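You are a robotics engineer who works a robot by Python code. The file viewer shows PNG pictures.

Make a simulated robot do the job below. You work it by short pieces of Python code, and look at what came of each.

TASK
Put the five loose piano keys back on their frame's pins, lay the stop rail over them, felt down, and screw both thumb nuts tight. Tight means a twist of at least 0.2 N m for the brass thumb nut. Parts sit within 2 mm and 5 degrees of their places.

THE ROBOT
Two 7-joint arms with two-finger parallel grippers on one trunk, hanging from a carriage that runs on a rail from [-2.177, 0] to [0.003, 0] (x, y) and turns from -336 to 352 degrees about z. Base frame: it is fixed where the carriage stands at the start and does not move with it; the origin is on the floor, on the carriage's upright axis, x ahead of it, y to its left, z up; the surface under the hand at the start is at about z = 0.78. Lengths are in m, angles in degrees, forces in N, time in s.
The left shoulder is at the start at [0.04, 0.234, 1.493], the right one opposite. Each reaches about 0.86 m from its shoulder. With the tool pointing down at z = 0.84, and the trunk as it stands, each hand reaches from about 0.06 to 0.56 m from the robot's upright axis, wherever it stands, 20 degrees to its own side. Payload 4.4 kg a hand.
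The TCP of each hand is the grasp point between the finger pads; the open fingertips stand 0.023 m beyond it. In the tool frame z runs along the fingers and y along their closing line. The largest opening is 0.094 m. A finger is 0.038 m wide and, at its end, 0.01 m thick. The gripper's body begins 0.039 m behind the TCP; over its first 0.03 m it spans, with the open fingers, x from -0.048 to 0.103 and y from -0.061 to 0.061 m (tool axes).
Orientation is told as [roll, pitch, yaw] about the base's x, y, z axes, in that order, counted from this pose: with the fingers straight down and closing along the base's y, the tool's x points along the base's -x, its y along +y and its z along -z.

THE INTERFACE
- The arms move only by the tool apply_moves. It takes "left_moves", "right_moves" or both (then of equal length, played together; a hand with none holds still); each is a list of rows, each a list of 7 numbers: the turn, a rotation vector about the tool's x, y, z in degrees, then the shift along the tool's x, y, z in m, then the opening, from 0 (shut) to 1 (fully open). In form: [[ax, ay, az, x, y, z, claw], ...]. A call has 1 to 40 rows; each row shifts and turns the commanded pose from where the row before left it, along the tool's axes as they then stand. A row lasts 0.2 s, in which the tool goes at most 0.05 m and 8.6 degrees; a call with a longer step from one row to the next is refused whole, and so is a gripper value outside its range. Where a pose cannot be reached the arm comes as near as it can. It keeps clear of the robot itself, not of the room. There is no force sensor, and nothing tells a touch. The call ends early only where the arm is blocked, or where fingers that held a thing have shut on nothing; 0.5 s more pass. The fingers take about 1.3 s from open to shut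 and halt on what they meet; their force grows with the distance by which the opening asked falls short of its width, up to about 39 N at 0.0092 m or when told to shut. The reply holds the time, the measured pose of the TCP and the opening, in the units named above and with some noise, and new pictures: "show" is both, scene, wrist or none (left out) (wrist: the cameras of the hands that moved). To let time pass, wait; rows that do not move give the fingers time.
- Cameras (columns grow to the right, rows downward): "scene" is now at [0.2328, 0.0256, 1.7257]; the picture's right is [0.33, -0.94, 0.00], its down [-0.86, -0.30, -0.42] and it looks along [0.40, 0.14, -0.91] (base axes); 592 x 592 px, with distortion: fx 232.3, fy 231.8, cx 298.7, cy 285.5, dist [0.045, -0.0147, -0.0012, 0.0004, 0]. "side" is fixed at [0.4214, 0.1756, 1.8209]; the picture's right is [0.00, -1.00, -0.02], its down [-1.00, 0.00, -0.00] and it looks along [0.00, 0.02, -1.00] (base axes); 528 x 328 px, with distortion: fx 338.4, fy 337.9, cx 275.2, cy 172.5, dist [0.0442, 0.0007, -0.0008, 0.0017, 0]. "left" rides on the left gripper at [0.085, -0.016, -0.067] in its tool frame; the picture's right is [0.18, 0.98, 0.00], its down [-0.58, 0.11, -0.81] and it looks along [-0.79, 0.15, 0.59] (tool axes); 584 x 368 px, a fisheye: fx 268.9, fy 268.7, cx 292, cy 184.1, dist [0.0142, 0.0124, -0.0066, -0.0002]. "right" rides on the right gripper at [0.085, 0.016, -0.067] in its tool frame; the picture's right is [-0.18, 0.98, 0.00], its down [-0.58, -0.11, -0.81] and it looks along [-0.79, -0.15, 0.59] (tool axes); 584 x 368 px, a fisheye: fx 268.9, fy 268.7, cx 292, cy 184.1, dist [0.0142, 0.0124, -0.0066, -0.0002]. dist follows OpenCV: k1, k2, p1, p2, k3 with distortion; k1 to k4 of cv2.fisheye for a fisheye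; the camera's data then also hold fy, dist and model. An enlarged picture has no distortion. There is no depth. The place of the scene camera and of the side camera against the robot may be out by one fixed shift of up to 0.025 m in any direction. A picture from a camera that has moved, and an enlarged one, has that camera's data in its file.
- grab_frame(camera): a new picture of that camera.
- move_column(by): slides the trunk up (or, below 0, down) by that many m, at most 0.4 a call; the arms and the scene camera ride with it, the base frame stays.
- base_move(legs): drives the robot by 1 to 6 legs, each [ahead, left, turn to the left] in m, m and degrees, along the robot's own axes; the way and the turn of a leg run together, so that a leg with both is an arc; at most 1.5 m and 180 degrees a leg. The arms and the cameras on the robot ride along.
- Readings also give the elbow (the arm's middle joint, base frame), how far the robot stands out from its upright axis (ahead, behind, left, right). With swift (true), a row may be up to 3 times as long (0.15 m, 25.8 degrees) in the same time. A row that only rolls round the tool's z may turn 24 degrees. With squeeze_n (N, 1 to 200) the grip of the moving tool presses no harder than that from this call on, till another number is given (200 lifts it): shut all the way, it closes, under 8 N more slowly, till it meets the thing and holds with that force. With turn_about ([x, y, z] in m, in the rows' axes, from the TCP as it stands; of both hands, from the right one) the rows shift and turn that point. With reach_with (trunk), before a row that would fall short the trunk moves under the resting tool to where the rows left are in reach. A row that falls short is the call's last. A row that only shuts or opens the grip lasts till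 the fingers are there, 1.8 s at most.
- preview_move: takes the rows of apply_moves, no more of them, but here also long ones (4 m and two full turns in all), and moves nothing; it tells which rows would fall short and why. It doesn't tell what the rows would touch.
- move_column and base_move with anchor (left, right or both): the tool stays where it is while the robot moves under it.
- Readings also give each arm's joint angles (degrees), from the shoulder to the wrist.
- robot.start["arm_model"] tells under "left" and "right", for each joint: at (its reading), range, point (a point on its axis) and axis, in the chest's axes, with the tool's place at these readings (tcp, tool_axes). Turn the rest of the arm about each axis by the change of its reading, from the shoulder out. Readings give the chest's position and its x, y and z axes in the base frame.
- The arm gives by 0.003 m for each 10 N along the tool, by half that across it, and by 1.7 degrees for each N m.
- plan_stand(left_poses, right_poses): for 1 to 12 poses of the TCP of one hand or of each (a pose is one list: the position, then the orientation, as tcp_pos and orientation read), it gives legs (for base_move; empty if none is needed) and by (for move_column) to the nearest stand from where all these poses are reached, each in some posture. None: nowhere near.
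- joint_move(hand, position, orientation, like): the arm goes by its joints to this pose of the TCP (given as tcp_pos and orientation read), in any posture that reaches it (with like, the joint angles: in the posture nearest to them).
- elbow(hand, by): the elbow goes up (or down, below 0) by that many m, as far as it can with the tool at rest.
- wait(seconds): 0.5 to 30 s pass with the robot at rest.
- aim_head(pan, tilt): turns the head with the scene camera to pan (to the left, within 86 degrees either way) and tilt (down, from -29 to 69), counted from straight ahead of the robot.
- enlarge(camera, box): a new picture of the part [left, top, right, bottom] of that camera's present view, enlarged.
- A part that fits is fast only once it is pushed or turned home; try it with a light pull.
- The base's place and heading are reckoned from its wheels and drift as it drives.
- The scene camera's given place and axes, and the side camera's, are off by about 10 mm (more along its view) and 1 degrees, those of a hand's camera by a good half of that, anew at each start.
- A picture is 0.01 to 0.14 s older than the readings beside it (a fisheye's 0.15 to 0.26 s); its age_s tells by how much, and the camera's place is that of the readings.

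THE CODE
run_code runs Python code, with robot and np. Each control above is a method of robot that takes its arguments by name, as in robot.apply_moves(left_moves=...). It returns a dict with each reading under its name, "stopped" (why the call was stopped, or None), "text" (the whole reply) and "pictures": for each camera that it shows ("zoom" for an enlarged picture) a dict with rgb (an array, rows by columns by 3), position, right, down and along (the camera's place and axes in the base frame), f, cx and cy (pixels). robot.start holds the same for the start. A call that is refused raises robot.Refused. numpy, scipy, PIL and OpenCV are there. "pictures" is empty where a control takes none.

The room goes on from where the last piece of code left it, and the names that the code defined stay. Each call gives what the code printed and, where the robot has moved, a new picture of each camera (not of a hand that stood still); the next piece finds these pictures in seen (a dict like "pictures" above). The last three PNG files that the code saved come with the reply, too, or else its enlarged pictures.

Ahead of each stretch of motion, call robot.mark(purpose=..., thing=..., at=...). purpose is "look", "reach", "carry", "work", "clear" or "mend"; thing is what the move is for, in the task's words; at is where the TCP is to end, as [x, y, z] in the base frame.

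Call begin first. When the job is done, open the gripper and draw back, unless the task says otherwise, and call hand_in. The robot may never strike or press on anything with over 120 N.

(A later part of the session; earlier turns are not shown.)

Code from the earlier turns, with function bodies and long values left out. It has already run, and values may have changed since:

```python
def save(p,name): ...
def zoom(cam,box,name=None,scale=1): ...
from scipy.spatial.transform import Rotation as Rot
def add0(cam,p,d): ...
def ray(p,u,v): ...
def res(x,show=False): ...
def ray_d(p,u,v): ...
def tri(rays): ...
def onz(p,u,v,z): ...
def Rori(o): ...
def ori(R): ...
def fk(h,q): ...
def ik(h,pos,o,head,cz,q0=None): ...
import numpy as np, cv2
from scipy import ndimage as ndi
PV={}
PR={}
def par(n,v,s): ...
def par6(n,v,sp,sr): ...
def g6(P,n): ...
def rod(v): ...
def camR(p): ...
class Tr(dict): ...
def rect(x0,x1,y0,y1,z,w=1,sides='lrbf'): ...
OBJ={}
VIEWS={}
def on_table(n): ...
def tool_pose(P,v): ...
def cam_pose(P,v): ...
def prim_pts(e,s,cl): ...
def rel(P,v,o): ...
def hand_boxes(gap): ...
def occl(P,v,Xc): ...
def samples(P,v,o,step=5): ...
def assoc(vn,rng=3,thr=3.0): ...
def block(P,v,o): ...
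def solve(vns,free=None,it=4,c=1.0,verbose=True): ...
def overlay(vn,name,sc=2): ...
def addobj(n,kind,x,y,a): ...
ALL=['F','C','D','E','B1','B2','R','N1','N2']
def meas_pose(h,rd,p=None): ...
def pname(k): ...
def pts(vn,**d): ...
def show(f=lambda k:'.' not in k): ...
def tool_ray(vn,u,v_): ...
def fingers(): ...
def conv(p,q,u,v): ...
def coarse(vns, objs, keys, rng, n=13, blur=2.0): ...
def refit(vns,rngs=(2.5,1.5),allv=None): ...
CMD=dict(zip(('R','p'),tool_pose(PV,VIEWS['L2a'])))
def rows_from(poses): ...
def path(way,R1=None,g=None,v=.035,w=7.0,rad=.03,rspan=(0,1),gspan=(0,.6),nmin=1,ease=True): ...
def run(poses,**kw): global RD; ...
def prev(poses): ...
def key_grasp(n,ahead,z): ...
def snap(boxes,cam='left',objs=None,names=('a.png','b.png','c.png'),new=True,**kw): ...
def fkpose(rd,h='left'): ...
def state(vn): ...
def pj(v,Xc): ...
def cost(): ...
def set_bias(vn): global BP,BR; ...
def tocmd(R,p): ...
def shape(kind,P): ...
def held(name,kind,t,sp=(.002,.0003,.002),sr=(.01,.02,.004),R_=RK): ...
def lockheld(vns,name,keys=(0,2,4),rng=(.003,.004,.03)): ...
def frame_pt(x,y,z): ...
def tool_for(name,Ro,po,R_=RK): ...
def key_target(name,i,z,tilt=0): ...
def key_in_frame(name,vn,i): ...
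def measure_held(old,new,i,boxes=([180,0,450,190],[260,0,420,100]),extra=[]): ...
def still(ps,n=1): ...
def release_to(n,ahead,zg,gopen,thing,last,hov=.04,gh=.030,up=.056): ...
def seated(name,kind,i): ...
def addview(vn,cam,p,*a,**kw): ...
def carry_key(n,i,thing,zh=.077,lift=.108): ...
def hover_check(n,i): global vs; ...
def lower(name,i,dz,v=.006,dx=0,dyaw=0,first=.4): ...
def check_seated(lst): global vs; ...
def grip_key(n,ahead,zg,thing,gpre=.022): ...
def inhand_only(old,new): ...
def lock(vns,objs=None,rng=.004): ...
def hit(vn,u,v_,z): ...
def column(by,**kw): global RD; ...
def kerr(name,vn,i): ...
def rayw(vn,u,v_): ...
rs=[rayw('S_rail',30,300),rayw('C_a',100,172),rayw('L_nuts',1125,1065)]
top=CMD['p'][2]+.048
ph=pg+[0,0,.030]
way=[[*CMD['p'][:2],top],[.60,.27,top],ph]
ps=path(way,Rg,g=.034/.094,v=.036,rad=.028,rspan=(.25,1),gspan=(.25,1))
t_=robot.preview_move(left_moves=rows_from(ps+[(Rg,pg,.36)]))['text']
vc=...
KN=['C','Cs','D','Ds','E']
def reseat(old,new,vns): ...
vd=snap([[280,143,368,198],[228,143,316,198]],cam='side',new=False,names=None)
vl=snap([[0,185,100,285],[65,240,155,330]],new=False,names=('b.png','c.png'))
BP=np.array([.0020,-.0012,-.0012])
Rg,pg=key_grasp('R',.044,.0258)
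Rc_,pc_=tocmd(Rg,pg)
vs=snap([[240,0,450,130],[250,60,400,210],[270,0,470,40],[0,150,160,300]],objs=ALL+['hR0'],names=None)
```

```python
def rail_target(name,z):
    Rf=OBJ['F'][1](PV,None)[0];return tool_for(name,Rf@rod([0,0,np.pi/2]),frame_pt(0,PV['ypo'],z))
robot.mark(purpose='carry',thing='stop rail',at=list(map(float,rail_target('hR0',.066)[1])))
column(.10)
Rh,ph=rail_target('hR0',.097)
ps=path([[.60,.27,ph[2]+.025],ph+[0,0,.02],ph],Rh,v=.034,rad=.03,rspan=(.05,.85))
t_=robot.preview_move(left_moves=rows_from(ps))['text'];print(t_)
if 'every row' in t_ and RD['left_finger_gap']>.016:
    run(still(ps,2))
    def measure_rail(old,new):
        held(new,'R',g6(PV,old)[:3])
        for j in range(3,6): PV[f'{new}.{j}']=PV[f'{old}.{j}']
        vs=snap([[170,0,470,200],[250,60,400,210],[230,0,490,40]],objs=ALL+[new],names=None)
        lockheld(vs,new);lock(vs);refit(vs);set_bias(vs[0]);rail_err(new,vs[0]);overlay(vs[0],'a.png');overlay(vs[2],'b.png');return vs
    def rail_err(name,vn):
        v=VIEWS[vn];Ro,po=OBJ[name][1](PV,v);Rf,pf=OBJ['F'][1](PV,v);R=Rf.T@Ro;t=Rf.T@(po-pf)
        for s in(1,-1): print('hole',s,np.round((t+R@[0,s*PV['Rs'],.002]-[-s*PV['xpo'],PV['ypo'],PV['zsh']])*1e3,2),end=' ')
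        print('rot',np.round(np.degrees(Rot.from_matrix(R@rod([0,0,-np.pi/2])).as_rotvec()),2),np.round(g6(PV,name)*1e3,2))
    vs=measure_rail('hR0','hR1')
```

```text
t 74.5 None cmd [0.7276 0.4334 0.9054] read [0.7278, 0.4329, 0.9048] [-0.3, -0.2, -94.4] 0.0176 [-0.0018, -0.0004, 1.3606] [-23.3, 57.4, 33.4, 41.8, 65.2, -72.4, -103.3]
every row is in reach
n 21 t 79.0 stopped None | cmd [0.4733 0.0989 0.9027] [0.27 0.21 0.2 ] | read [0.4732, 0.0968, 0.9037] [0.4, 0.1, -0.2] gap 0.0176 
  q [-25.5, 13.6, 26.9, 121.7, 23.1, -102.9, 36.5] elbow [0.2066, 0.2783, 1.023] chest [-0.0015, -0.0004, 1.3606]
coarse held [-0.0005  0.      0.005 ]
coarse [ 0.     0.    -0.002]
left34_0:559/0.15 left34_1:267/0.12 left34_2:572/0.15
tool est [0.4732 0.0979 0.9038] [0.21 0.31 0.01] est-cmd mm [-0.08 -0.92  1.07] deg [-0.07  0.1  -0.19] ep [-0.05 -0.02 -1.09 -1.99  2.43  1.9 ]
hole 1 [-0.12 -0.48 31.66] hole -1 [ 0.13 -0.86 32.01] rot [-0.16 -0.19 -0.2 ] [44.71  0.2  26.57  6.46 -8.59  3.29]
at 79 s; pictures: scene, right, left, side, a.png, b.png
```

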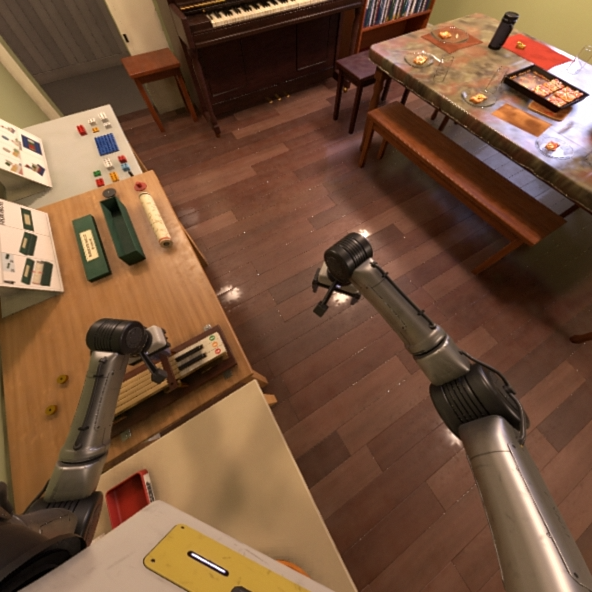

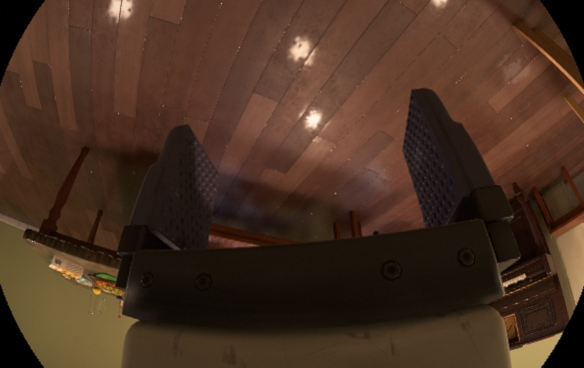

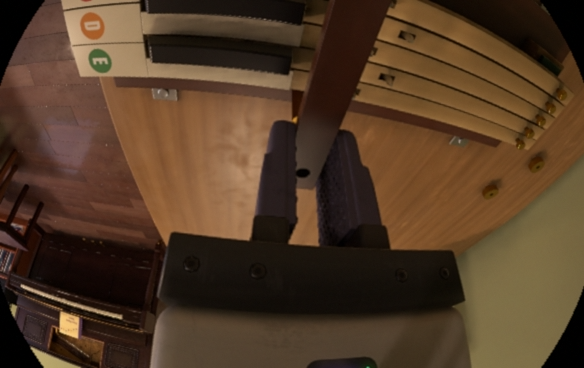

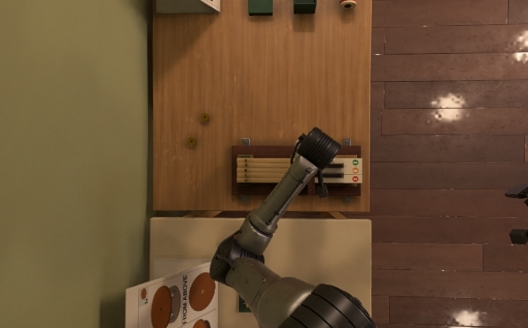

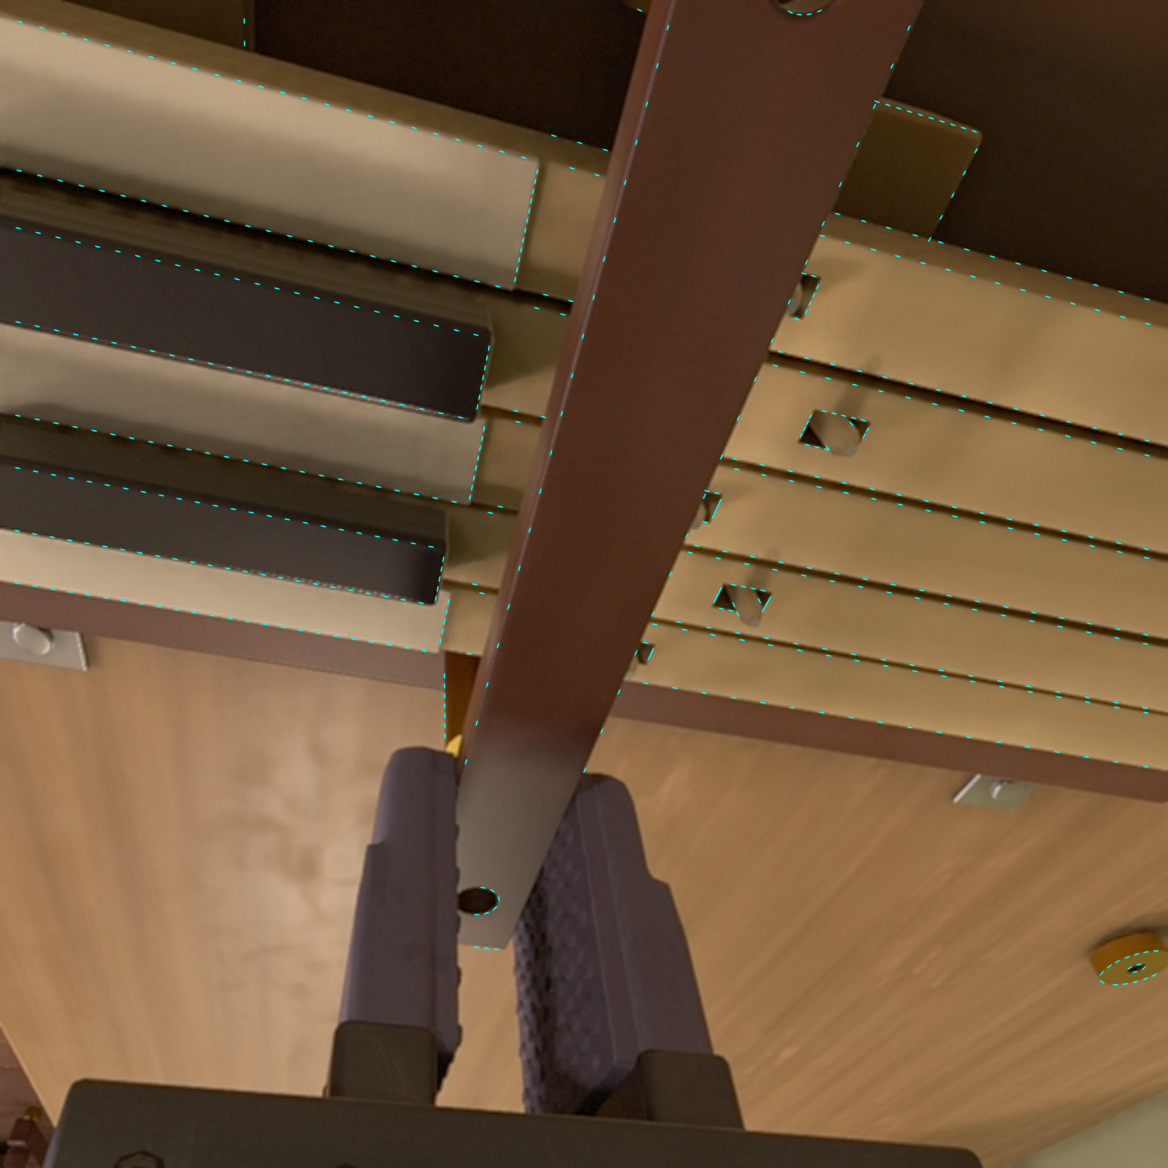

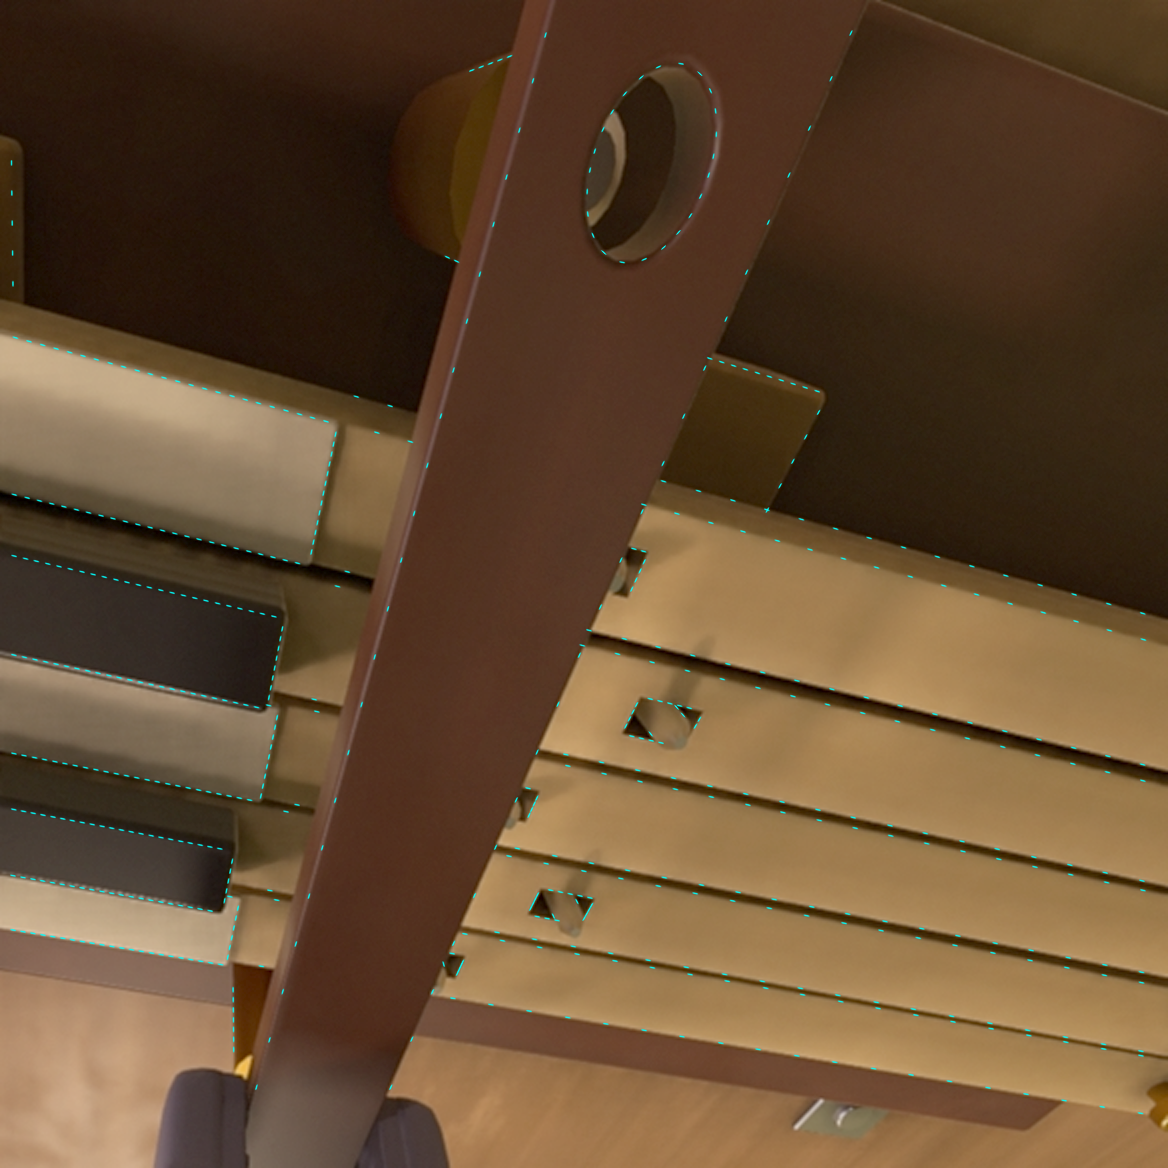

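```python
def lower_rail(name,dz,v=.006,first=.4):
    Rh,ph=tocmd(*rail_target(name,PV['zsh']-.002+dz));mid=np.r_[ph[:2],CMD['p'][2]+(ph[2]-CMD['p'][2])*first]
    run(still(path([mid,ph],Rh,v=v,rspan=(0,first),rad=.002),2))
BP[2]=.0005
lower_rail('hR1',.019,v=.005)
vs=measure_rail('hR1','hR2')
```

```text
n 6 t 80.3 stopped None | cmd [0.4734 0.0996 0.8903] [0.44 0.4  0.41] | read [0.4727, 0.098, 0.891] [0.3, 0.5, 0.0] gap 0.0176 
  q [-25.4, 13.3, 26.3, 119.7, 22.4, -101.1, 36.1] elbow [0.2041, 0.2805, 1.0224] chest [-0.0015, -0.0004, 1.3606]
coarse held [-0.0005  0.      0.01  ]
coarse [-0.0007  0.     -0.0013]
left35_0:573/0.14 left35_1:312/0.15 left35_2:589/0.13
tool est [0.4733 0.0982 0.8911] [0.37 0.61 0.18] est-cmd mm [-0.09 -1.42  0.82] deg [-0.07  0.22 -0.22] ep [-0.75  0.06 -0.38  0.54  2.7   1.28]
hole 1 [-0.28 -0.47 19.51] hole -1 [ 0.01 -0.54 19.18] rot [ 0.1   0.18 -0.04] [44.74  0.25 26.64  4.63 -7.6   3.33]
at 80 s; pictures: scene, left, side, a.png, b.png
```

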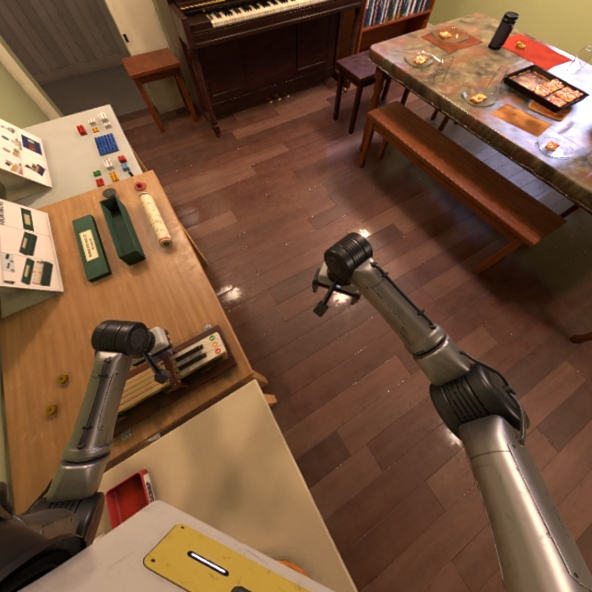

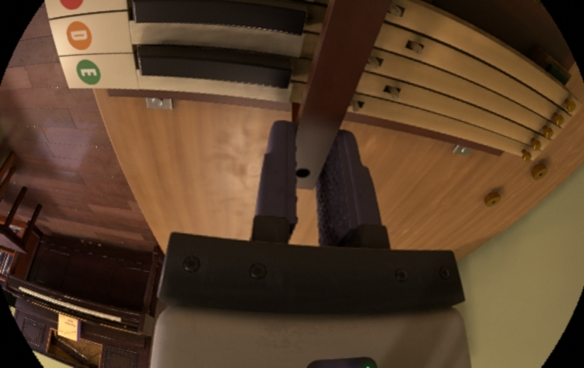

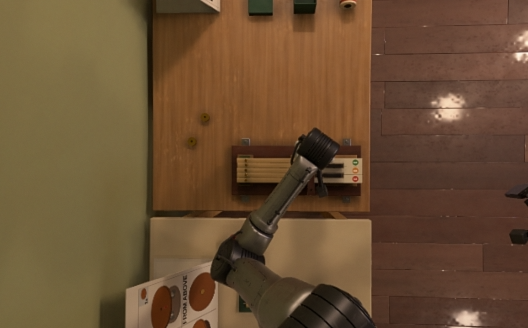

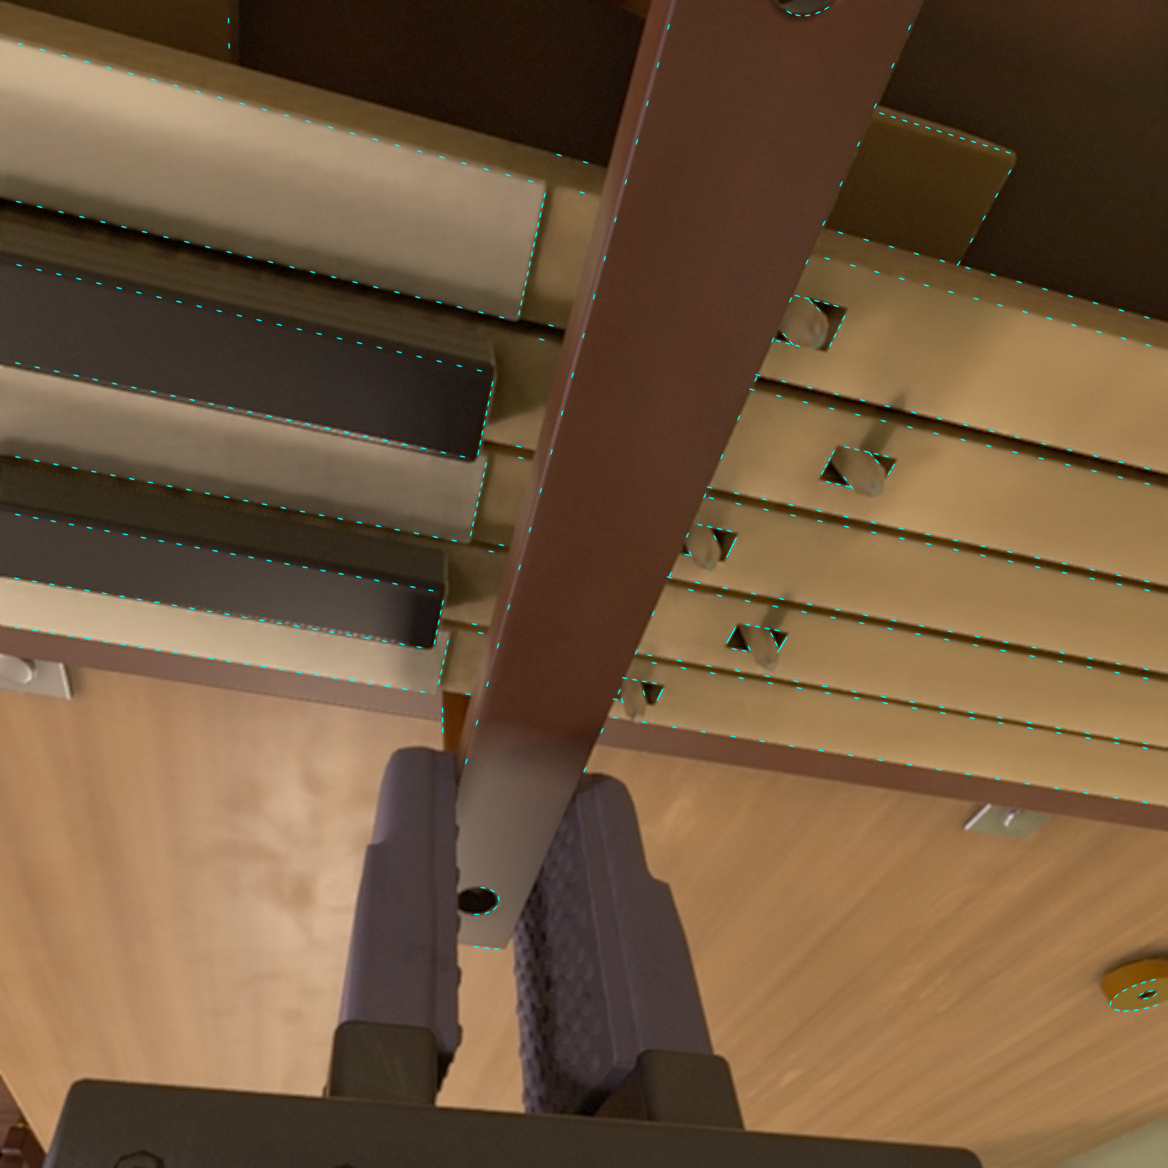

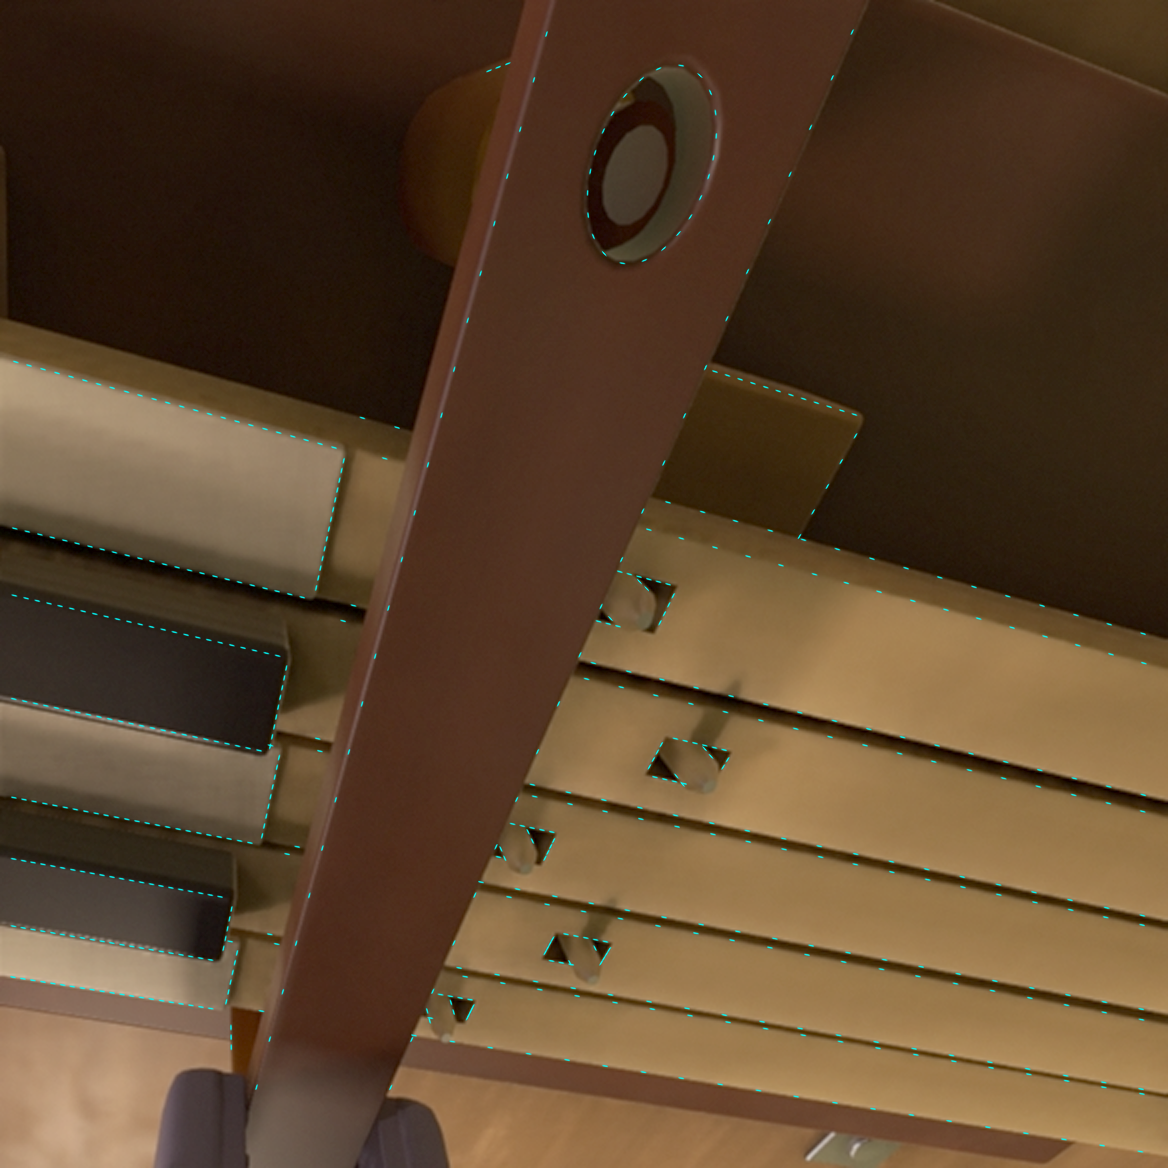

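```python
BP[1]=-.0012;BP[2]=.0003
lower_rail('hR2',.0004,v=.006)
vs=measure_rail('hR2','hR3')
```

```text
n 7 t 81.8 stopped None | cmd [0.4734 0.1    0.872 ] [0.34 0.22 0.44] | read [0.4732, 0.0987, 0.8727] [0.3, 0.4, 0.0] gap 0.0176 
  q [-25.6, 12.7, 25.6, 117.0, 21.6, -98.0, 35.4] elbow [0.2027, 0.2792, 1.0233] chest [-0.0015, -0.0004, 1.3606]
coarse held [ 0.0005 -0.0007  0.005 ]
coarse [ 0.     -0.0007 -0.0007]
left36_0:585/0.13 left36_1:372/0.20 left36_2:596/0.11
tool est [0.473  0.0989 0.8734] [0.27 0.49 0.18] est-cmd mm [-0.41 -1.04  1.4 ] deg [-0.06  0.27 -0.26] ep [-0.06 -0.53 -0.06 -0.71  0.54  1.21]
hole 1 [-0.86  0.01  2.41] hole -1 [-0.56 -0.01  1.88] rot [-0.1   0.28 -0.01] [45.11  0.09 26.07  6.57 -3.68  2.75]
at 82 s; pictures: scene, left, side, a.png, b.png
```

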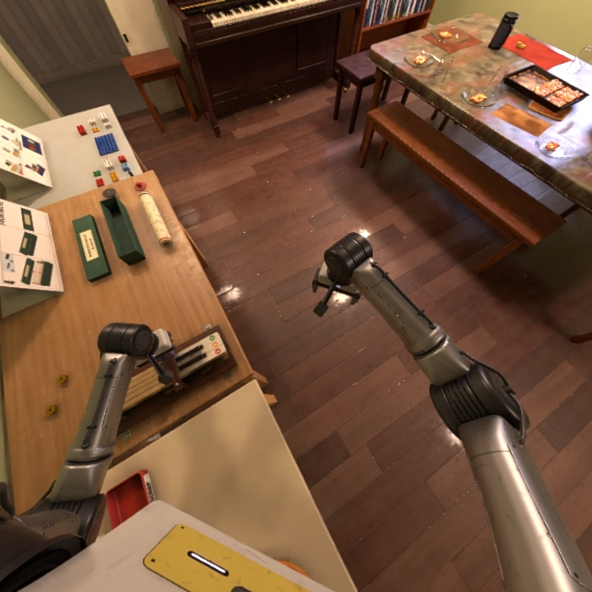

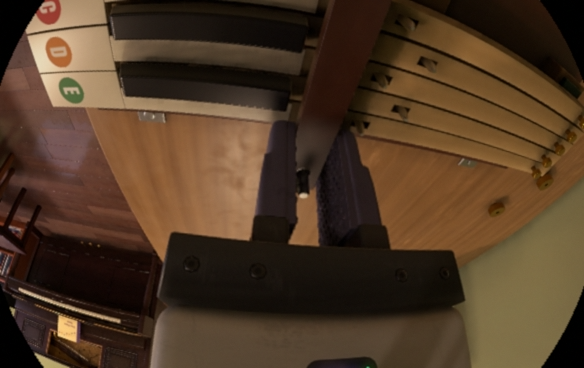

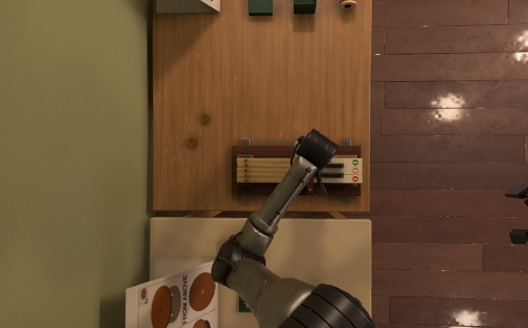

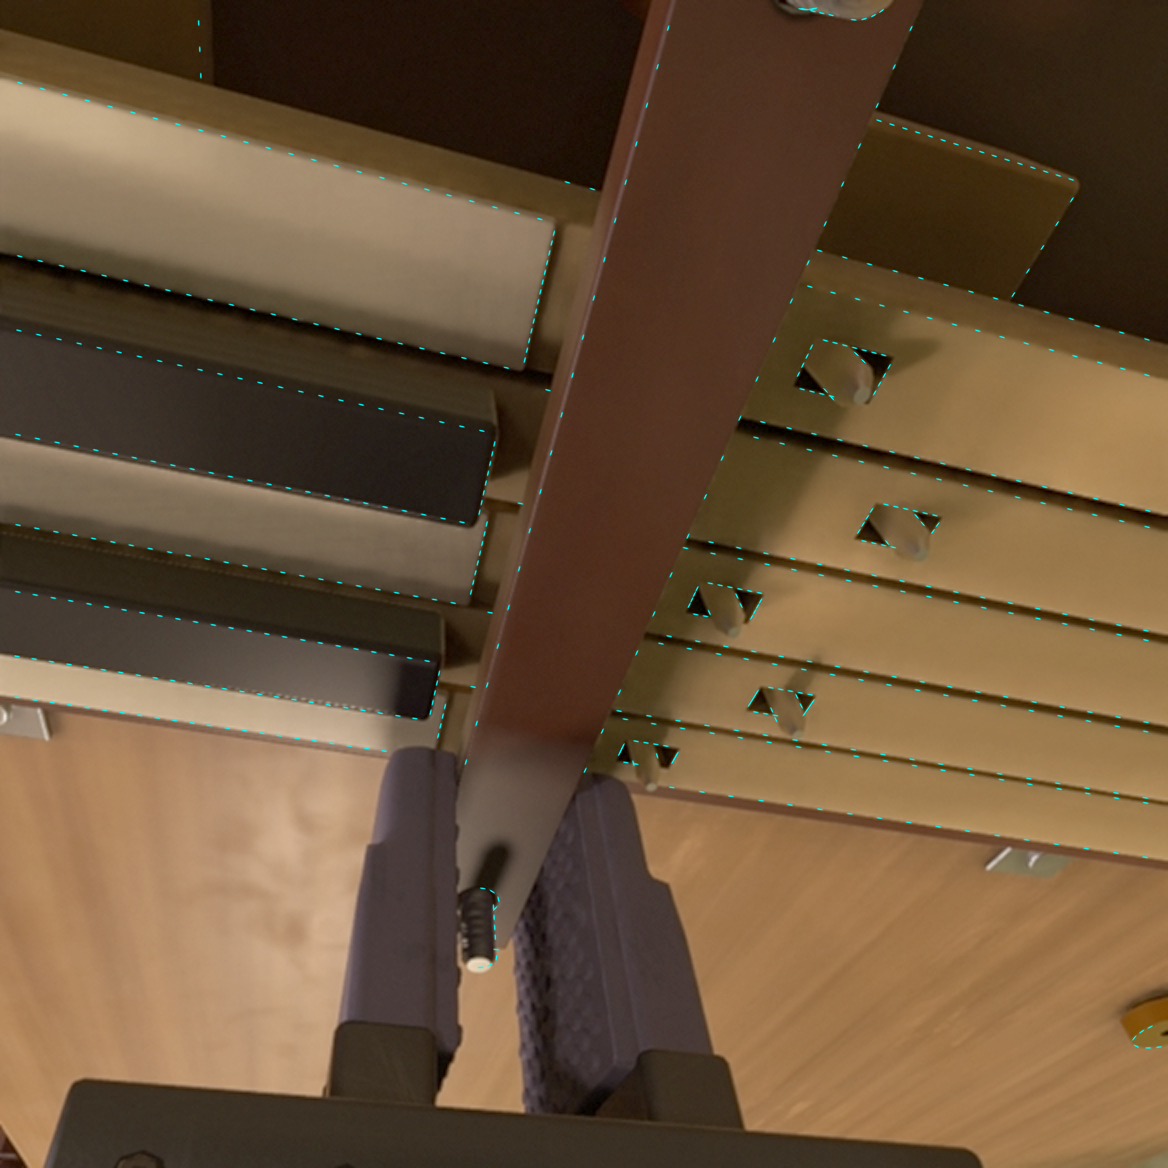

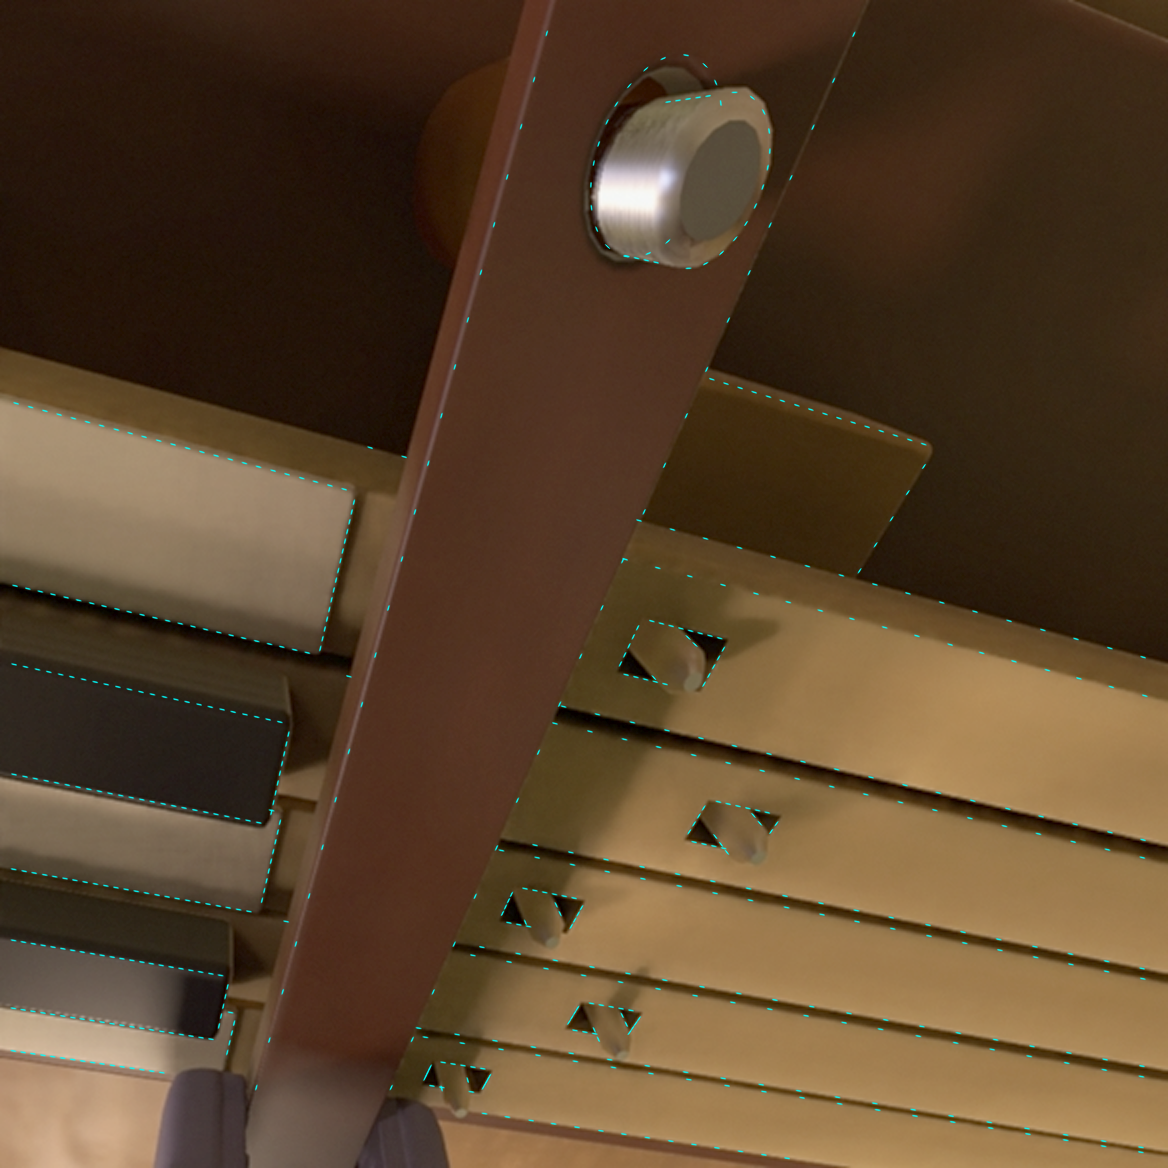

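```python
def flats(vn,o,plot=False):
    v=VIEWS[vn];R,t,cl=rel(PV,v,o);th=np.radians(np.arange(0,360,2.));rr=np.arange(.0112,.0142,.00003)
    X=np.stack([np.outer(np.cos(th),rr),np.outer(np.sin(th),rr),np.full((len(th),len(rr)),PV['Nh'])],-1).reshape(-1,3)
    uv=pj(v,X@R.T+t)-.5;im=v['p']['rgb'].astype(float)
    pr=np.stack([ndi.map_coordinates(im[:,:,c],[uv[:,1],uv[:,0]],order=3) for c in range(3)],-1).reshape(len(th),len(rr),3)
    r=rr[np.linalg.norm(ndi.gaussian_filter1d(pr,3,axis=1,order=1),axis=2).argmax(1)];r=np.clip(r,np.median(r)-.0005,np.median(r)+.0005)
    c={n:(r*np.exp(1j*n*th)).mean()*2 for n in range(6,20)};n=max(c,key=lambda k:abs(c[k]))
    fl=(np.degrees(np.angle(c[12]))/12+15)%30
    print(vn,o,'n',n,'amp',round(abs(c[n])*1e3,3),'r',round(np.median(r)*1e3,2),'flat normal at',round(fl,1));return fl
FL={o:flats('L_nuts',o) for o in('N1','N2')}
for o in('N1','N2'): flats('S_nuts',o)
def nut_grasp(n,yaw0):
    yaw=FL[n]+30*round((yaw0-FL[n])/30);return Rori([0,0,yaw]),np.array([PV[n+'.x'],PV[n+'.y'],PV['zt']+.026])
Rg,pg=nut_grasp('N1',60);print(ori(Rg),pg)
way=[CMD['p']+[0,0,.04],[.55,.28,CMD['p'][2]+.035],pg+[0,0,.035]]
ps=path(way,Rg,g=.044/.094,v=.034,rad=.02,rspan=(.15,1),gspan=(.15,1))
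prev(ps+[(Rg,pg,.4)])
print(ik('left',pg,ori(Rg),-51.4,1.36,q0=RD['left_joint angles']))
```

```text
L_nuts N1 n 12 amp 0.175 r 12.76 flat normal at 18.9
L_nuts N2 n 12 amp 0.177 r 12.73 flat normal at 19.1
S_nuts N1 n 12 amp 0.146 r 12.73 flat normal at 19.2
S_nuts N2 n 12 amp 0.127 r 12.73 flat normal at 19.3
[ 0.      0.     48.9053] [0.5879 0.4121 0.8058]
every row is in reach
(array([-28.0219,  29.1109,  53.409 ,  66.0572,  40.8937, -75.3066,  40.2098]), np.float64(0.00025644751656670026), array([0.2857, 0.3451, 1.0732]))
at 82 s; pictures: scene, side
```

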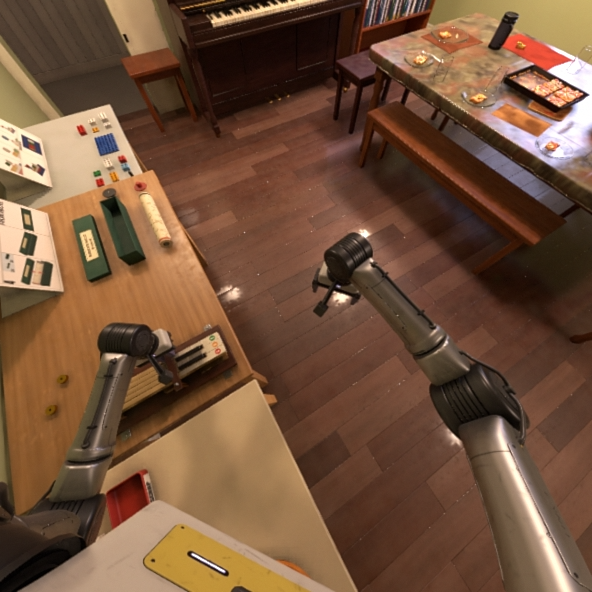

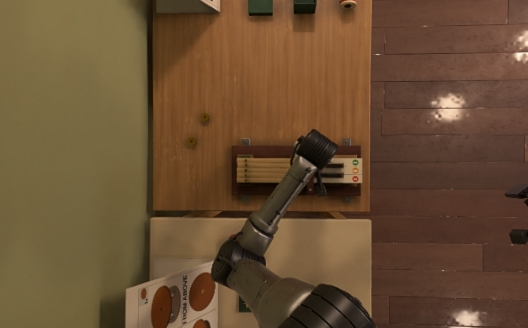

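```python
p1=CMD['p']+[.0003,0,-.0013]
run([(CMD['R'],p1,0.0)])
robot.mark(purpose='clear',thing='stop rail',at=list(map(float,p1+[0,0,.04])))
run([(CMD['R'],p1,.0215/.094)])
robot.mark(purpose='reach',thing='first thumb nut',at=list(map(float,pg)))
way=[CMD['p']+[0,0,.046],[.55,.28,CMD['p'][2]+.036],pg+[0,0,.035]]
run(still(path(way,Rg,g=.044/.094,v=.034,rad=.02,rspan=(.15,1),gspan=(.15,1))))
def railseat(name):
    par6(name,np.zeros(6),.002,.01)
    def f(P,v):
        Rf,pf=OBJ['F'][1](P,v);e=g6(P,name)
        return Rf@rod(e[3:])@rod([0,0,np.pi/2]),pf+Rf@(np.array([0,P['ypo'],P['zsh']-.002])+e[:3])
    OBJ[name]=('R',f);ALL.append(name)
railseat('sR')
vs=snap([[240,50,380,190],[380,0,540,160]],names=None);lock(vs)
vc=snap([[125,310,223,408]],cam='scene',new=False,names=None);lock(vc)
vd=snap([[280,143,368,198]],cam='side',new=False,names=None)
refit(vc+vd,rngs=(3,2,1.5));state(vs[0]);rail_err('sR',vs[0])
overlay(vs[0],'a.png');overlay(vc[0],'b.png');overlay(vs[1],'c.png')
```

```text
n 1 t 82.3 stopped None | cmd [0.4737 0.1    0.8707] [0.34 0.22 0.44] | read [0.4723, 0.0985, 0.8722] [0.3, 0.4, 0.0] gap 0.0176 
  q [-25.5, 12.7, 25.5, 116.8, 21.5, -97.9, 35.4] elbow [0.2027, 0.2792, 1.0233] chest [-0.0015, -0.0004, 1.3606]
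n 1 t 83.6 stopped None | cmd [0.4737 0.1    0.8707] [0.34 0.22 0.44] | read [0.4743, 0.1001, 0.8718] [0.3, 0.4, 0.0] gap 0.0214 
  q [-25.6, 12.8, 25.6, 116.7, 21.5, -97.7, 35.3] elbow [0.2027, 0.2792, 1.0233] chest [-0.0015, -0.0005, 1.3606]
n 15 t 86.8 stopped None | cmd [0.5879 0.4121 0.8408] [ 0.    0.   48.91] | read [0.5898, 0.4106, 0.8408] [-0.2, 0.2, 48.9] gap 0.0441 
  q [-24.1, 25.4, 62.9, 72.9, 33.2, -85.2, 36.2] elbow [0.2785, 0.3258, 1.0548] chest [-0.0014, -0.0004, 1.3606]
coarse [-0.0027 -0.0027  0.0007]
scene37_0:804/0.11 side37_0:968/0.14
tool est [0.5876 0.4089 0.8411] [ 0.06  0.41 48.62] est-cmd mm [-0.29 -3.2   0.31] deg [-0.27  0.31 -0.28] ep [-1.74 -1.54 -0.3   1.29  4.89 -4.06]
hole 1 [-0.6  -0.13  0.53] hole -1 [-0.32  0.27 -0.19] rot [0.37 0.38 0.21] [-0.48  0.08  0.17  6.46  6.69  3.6 ]
at 87 s; pictures: scene, left, side, a.png, b.png, c.png
```

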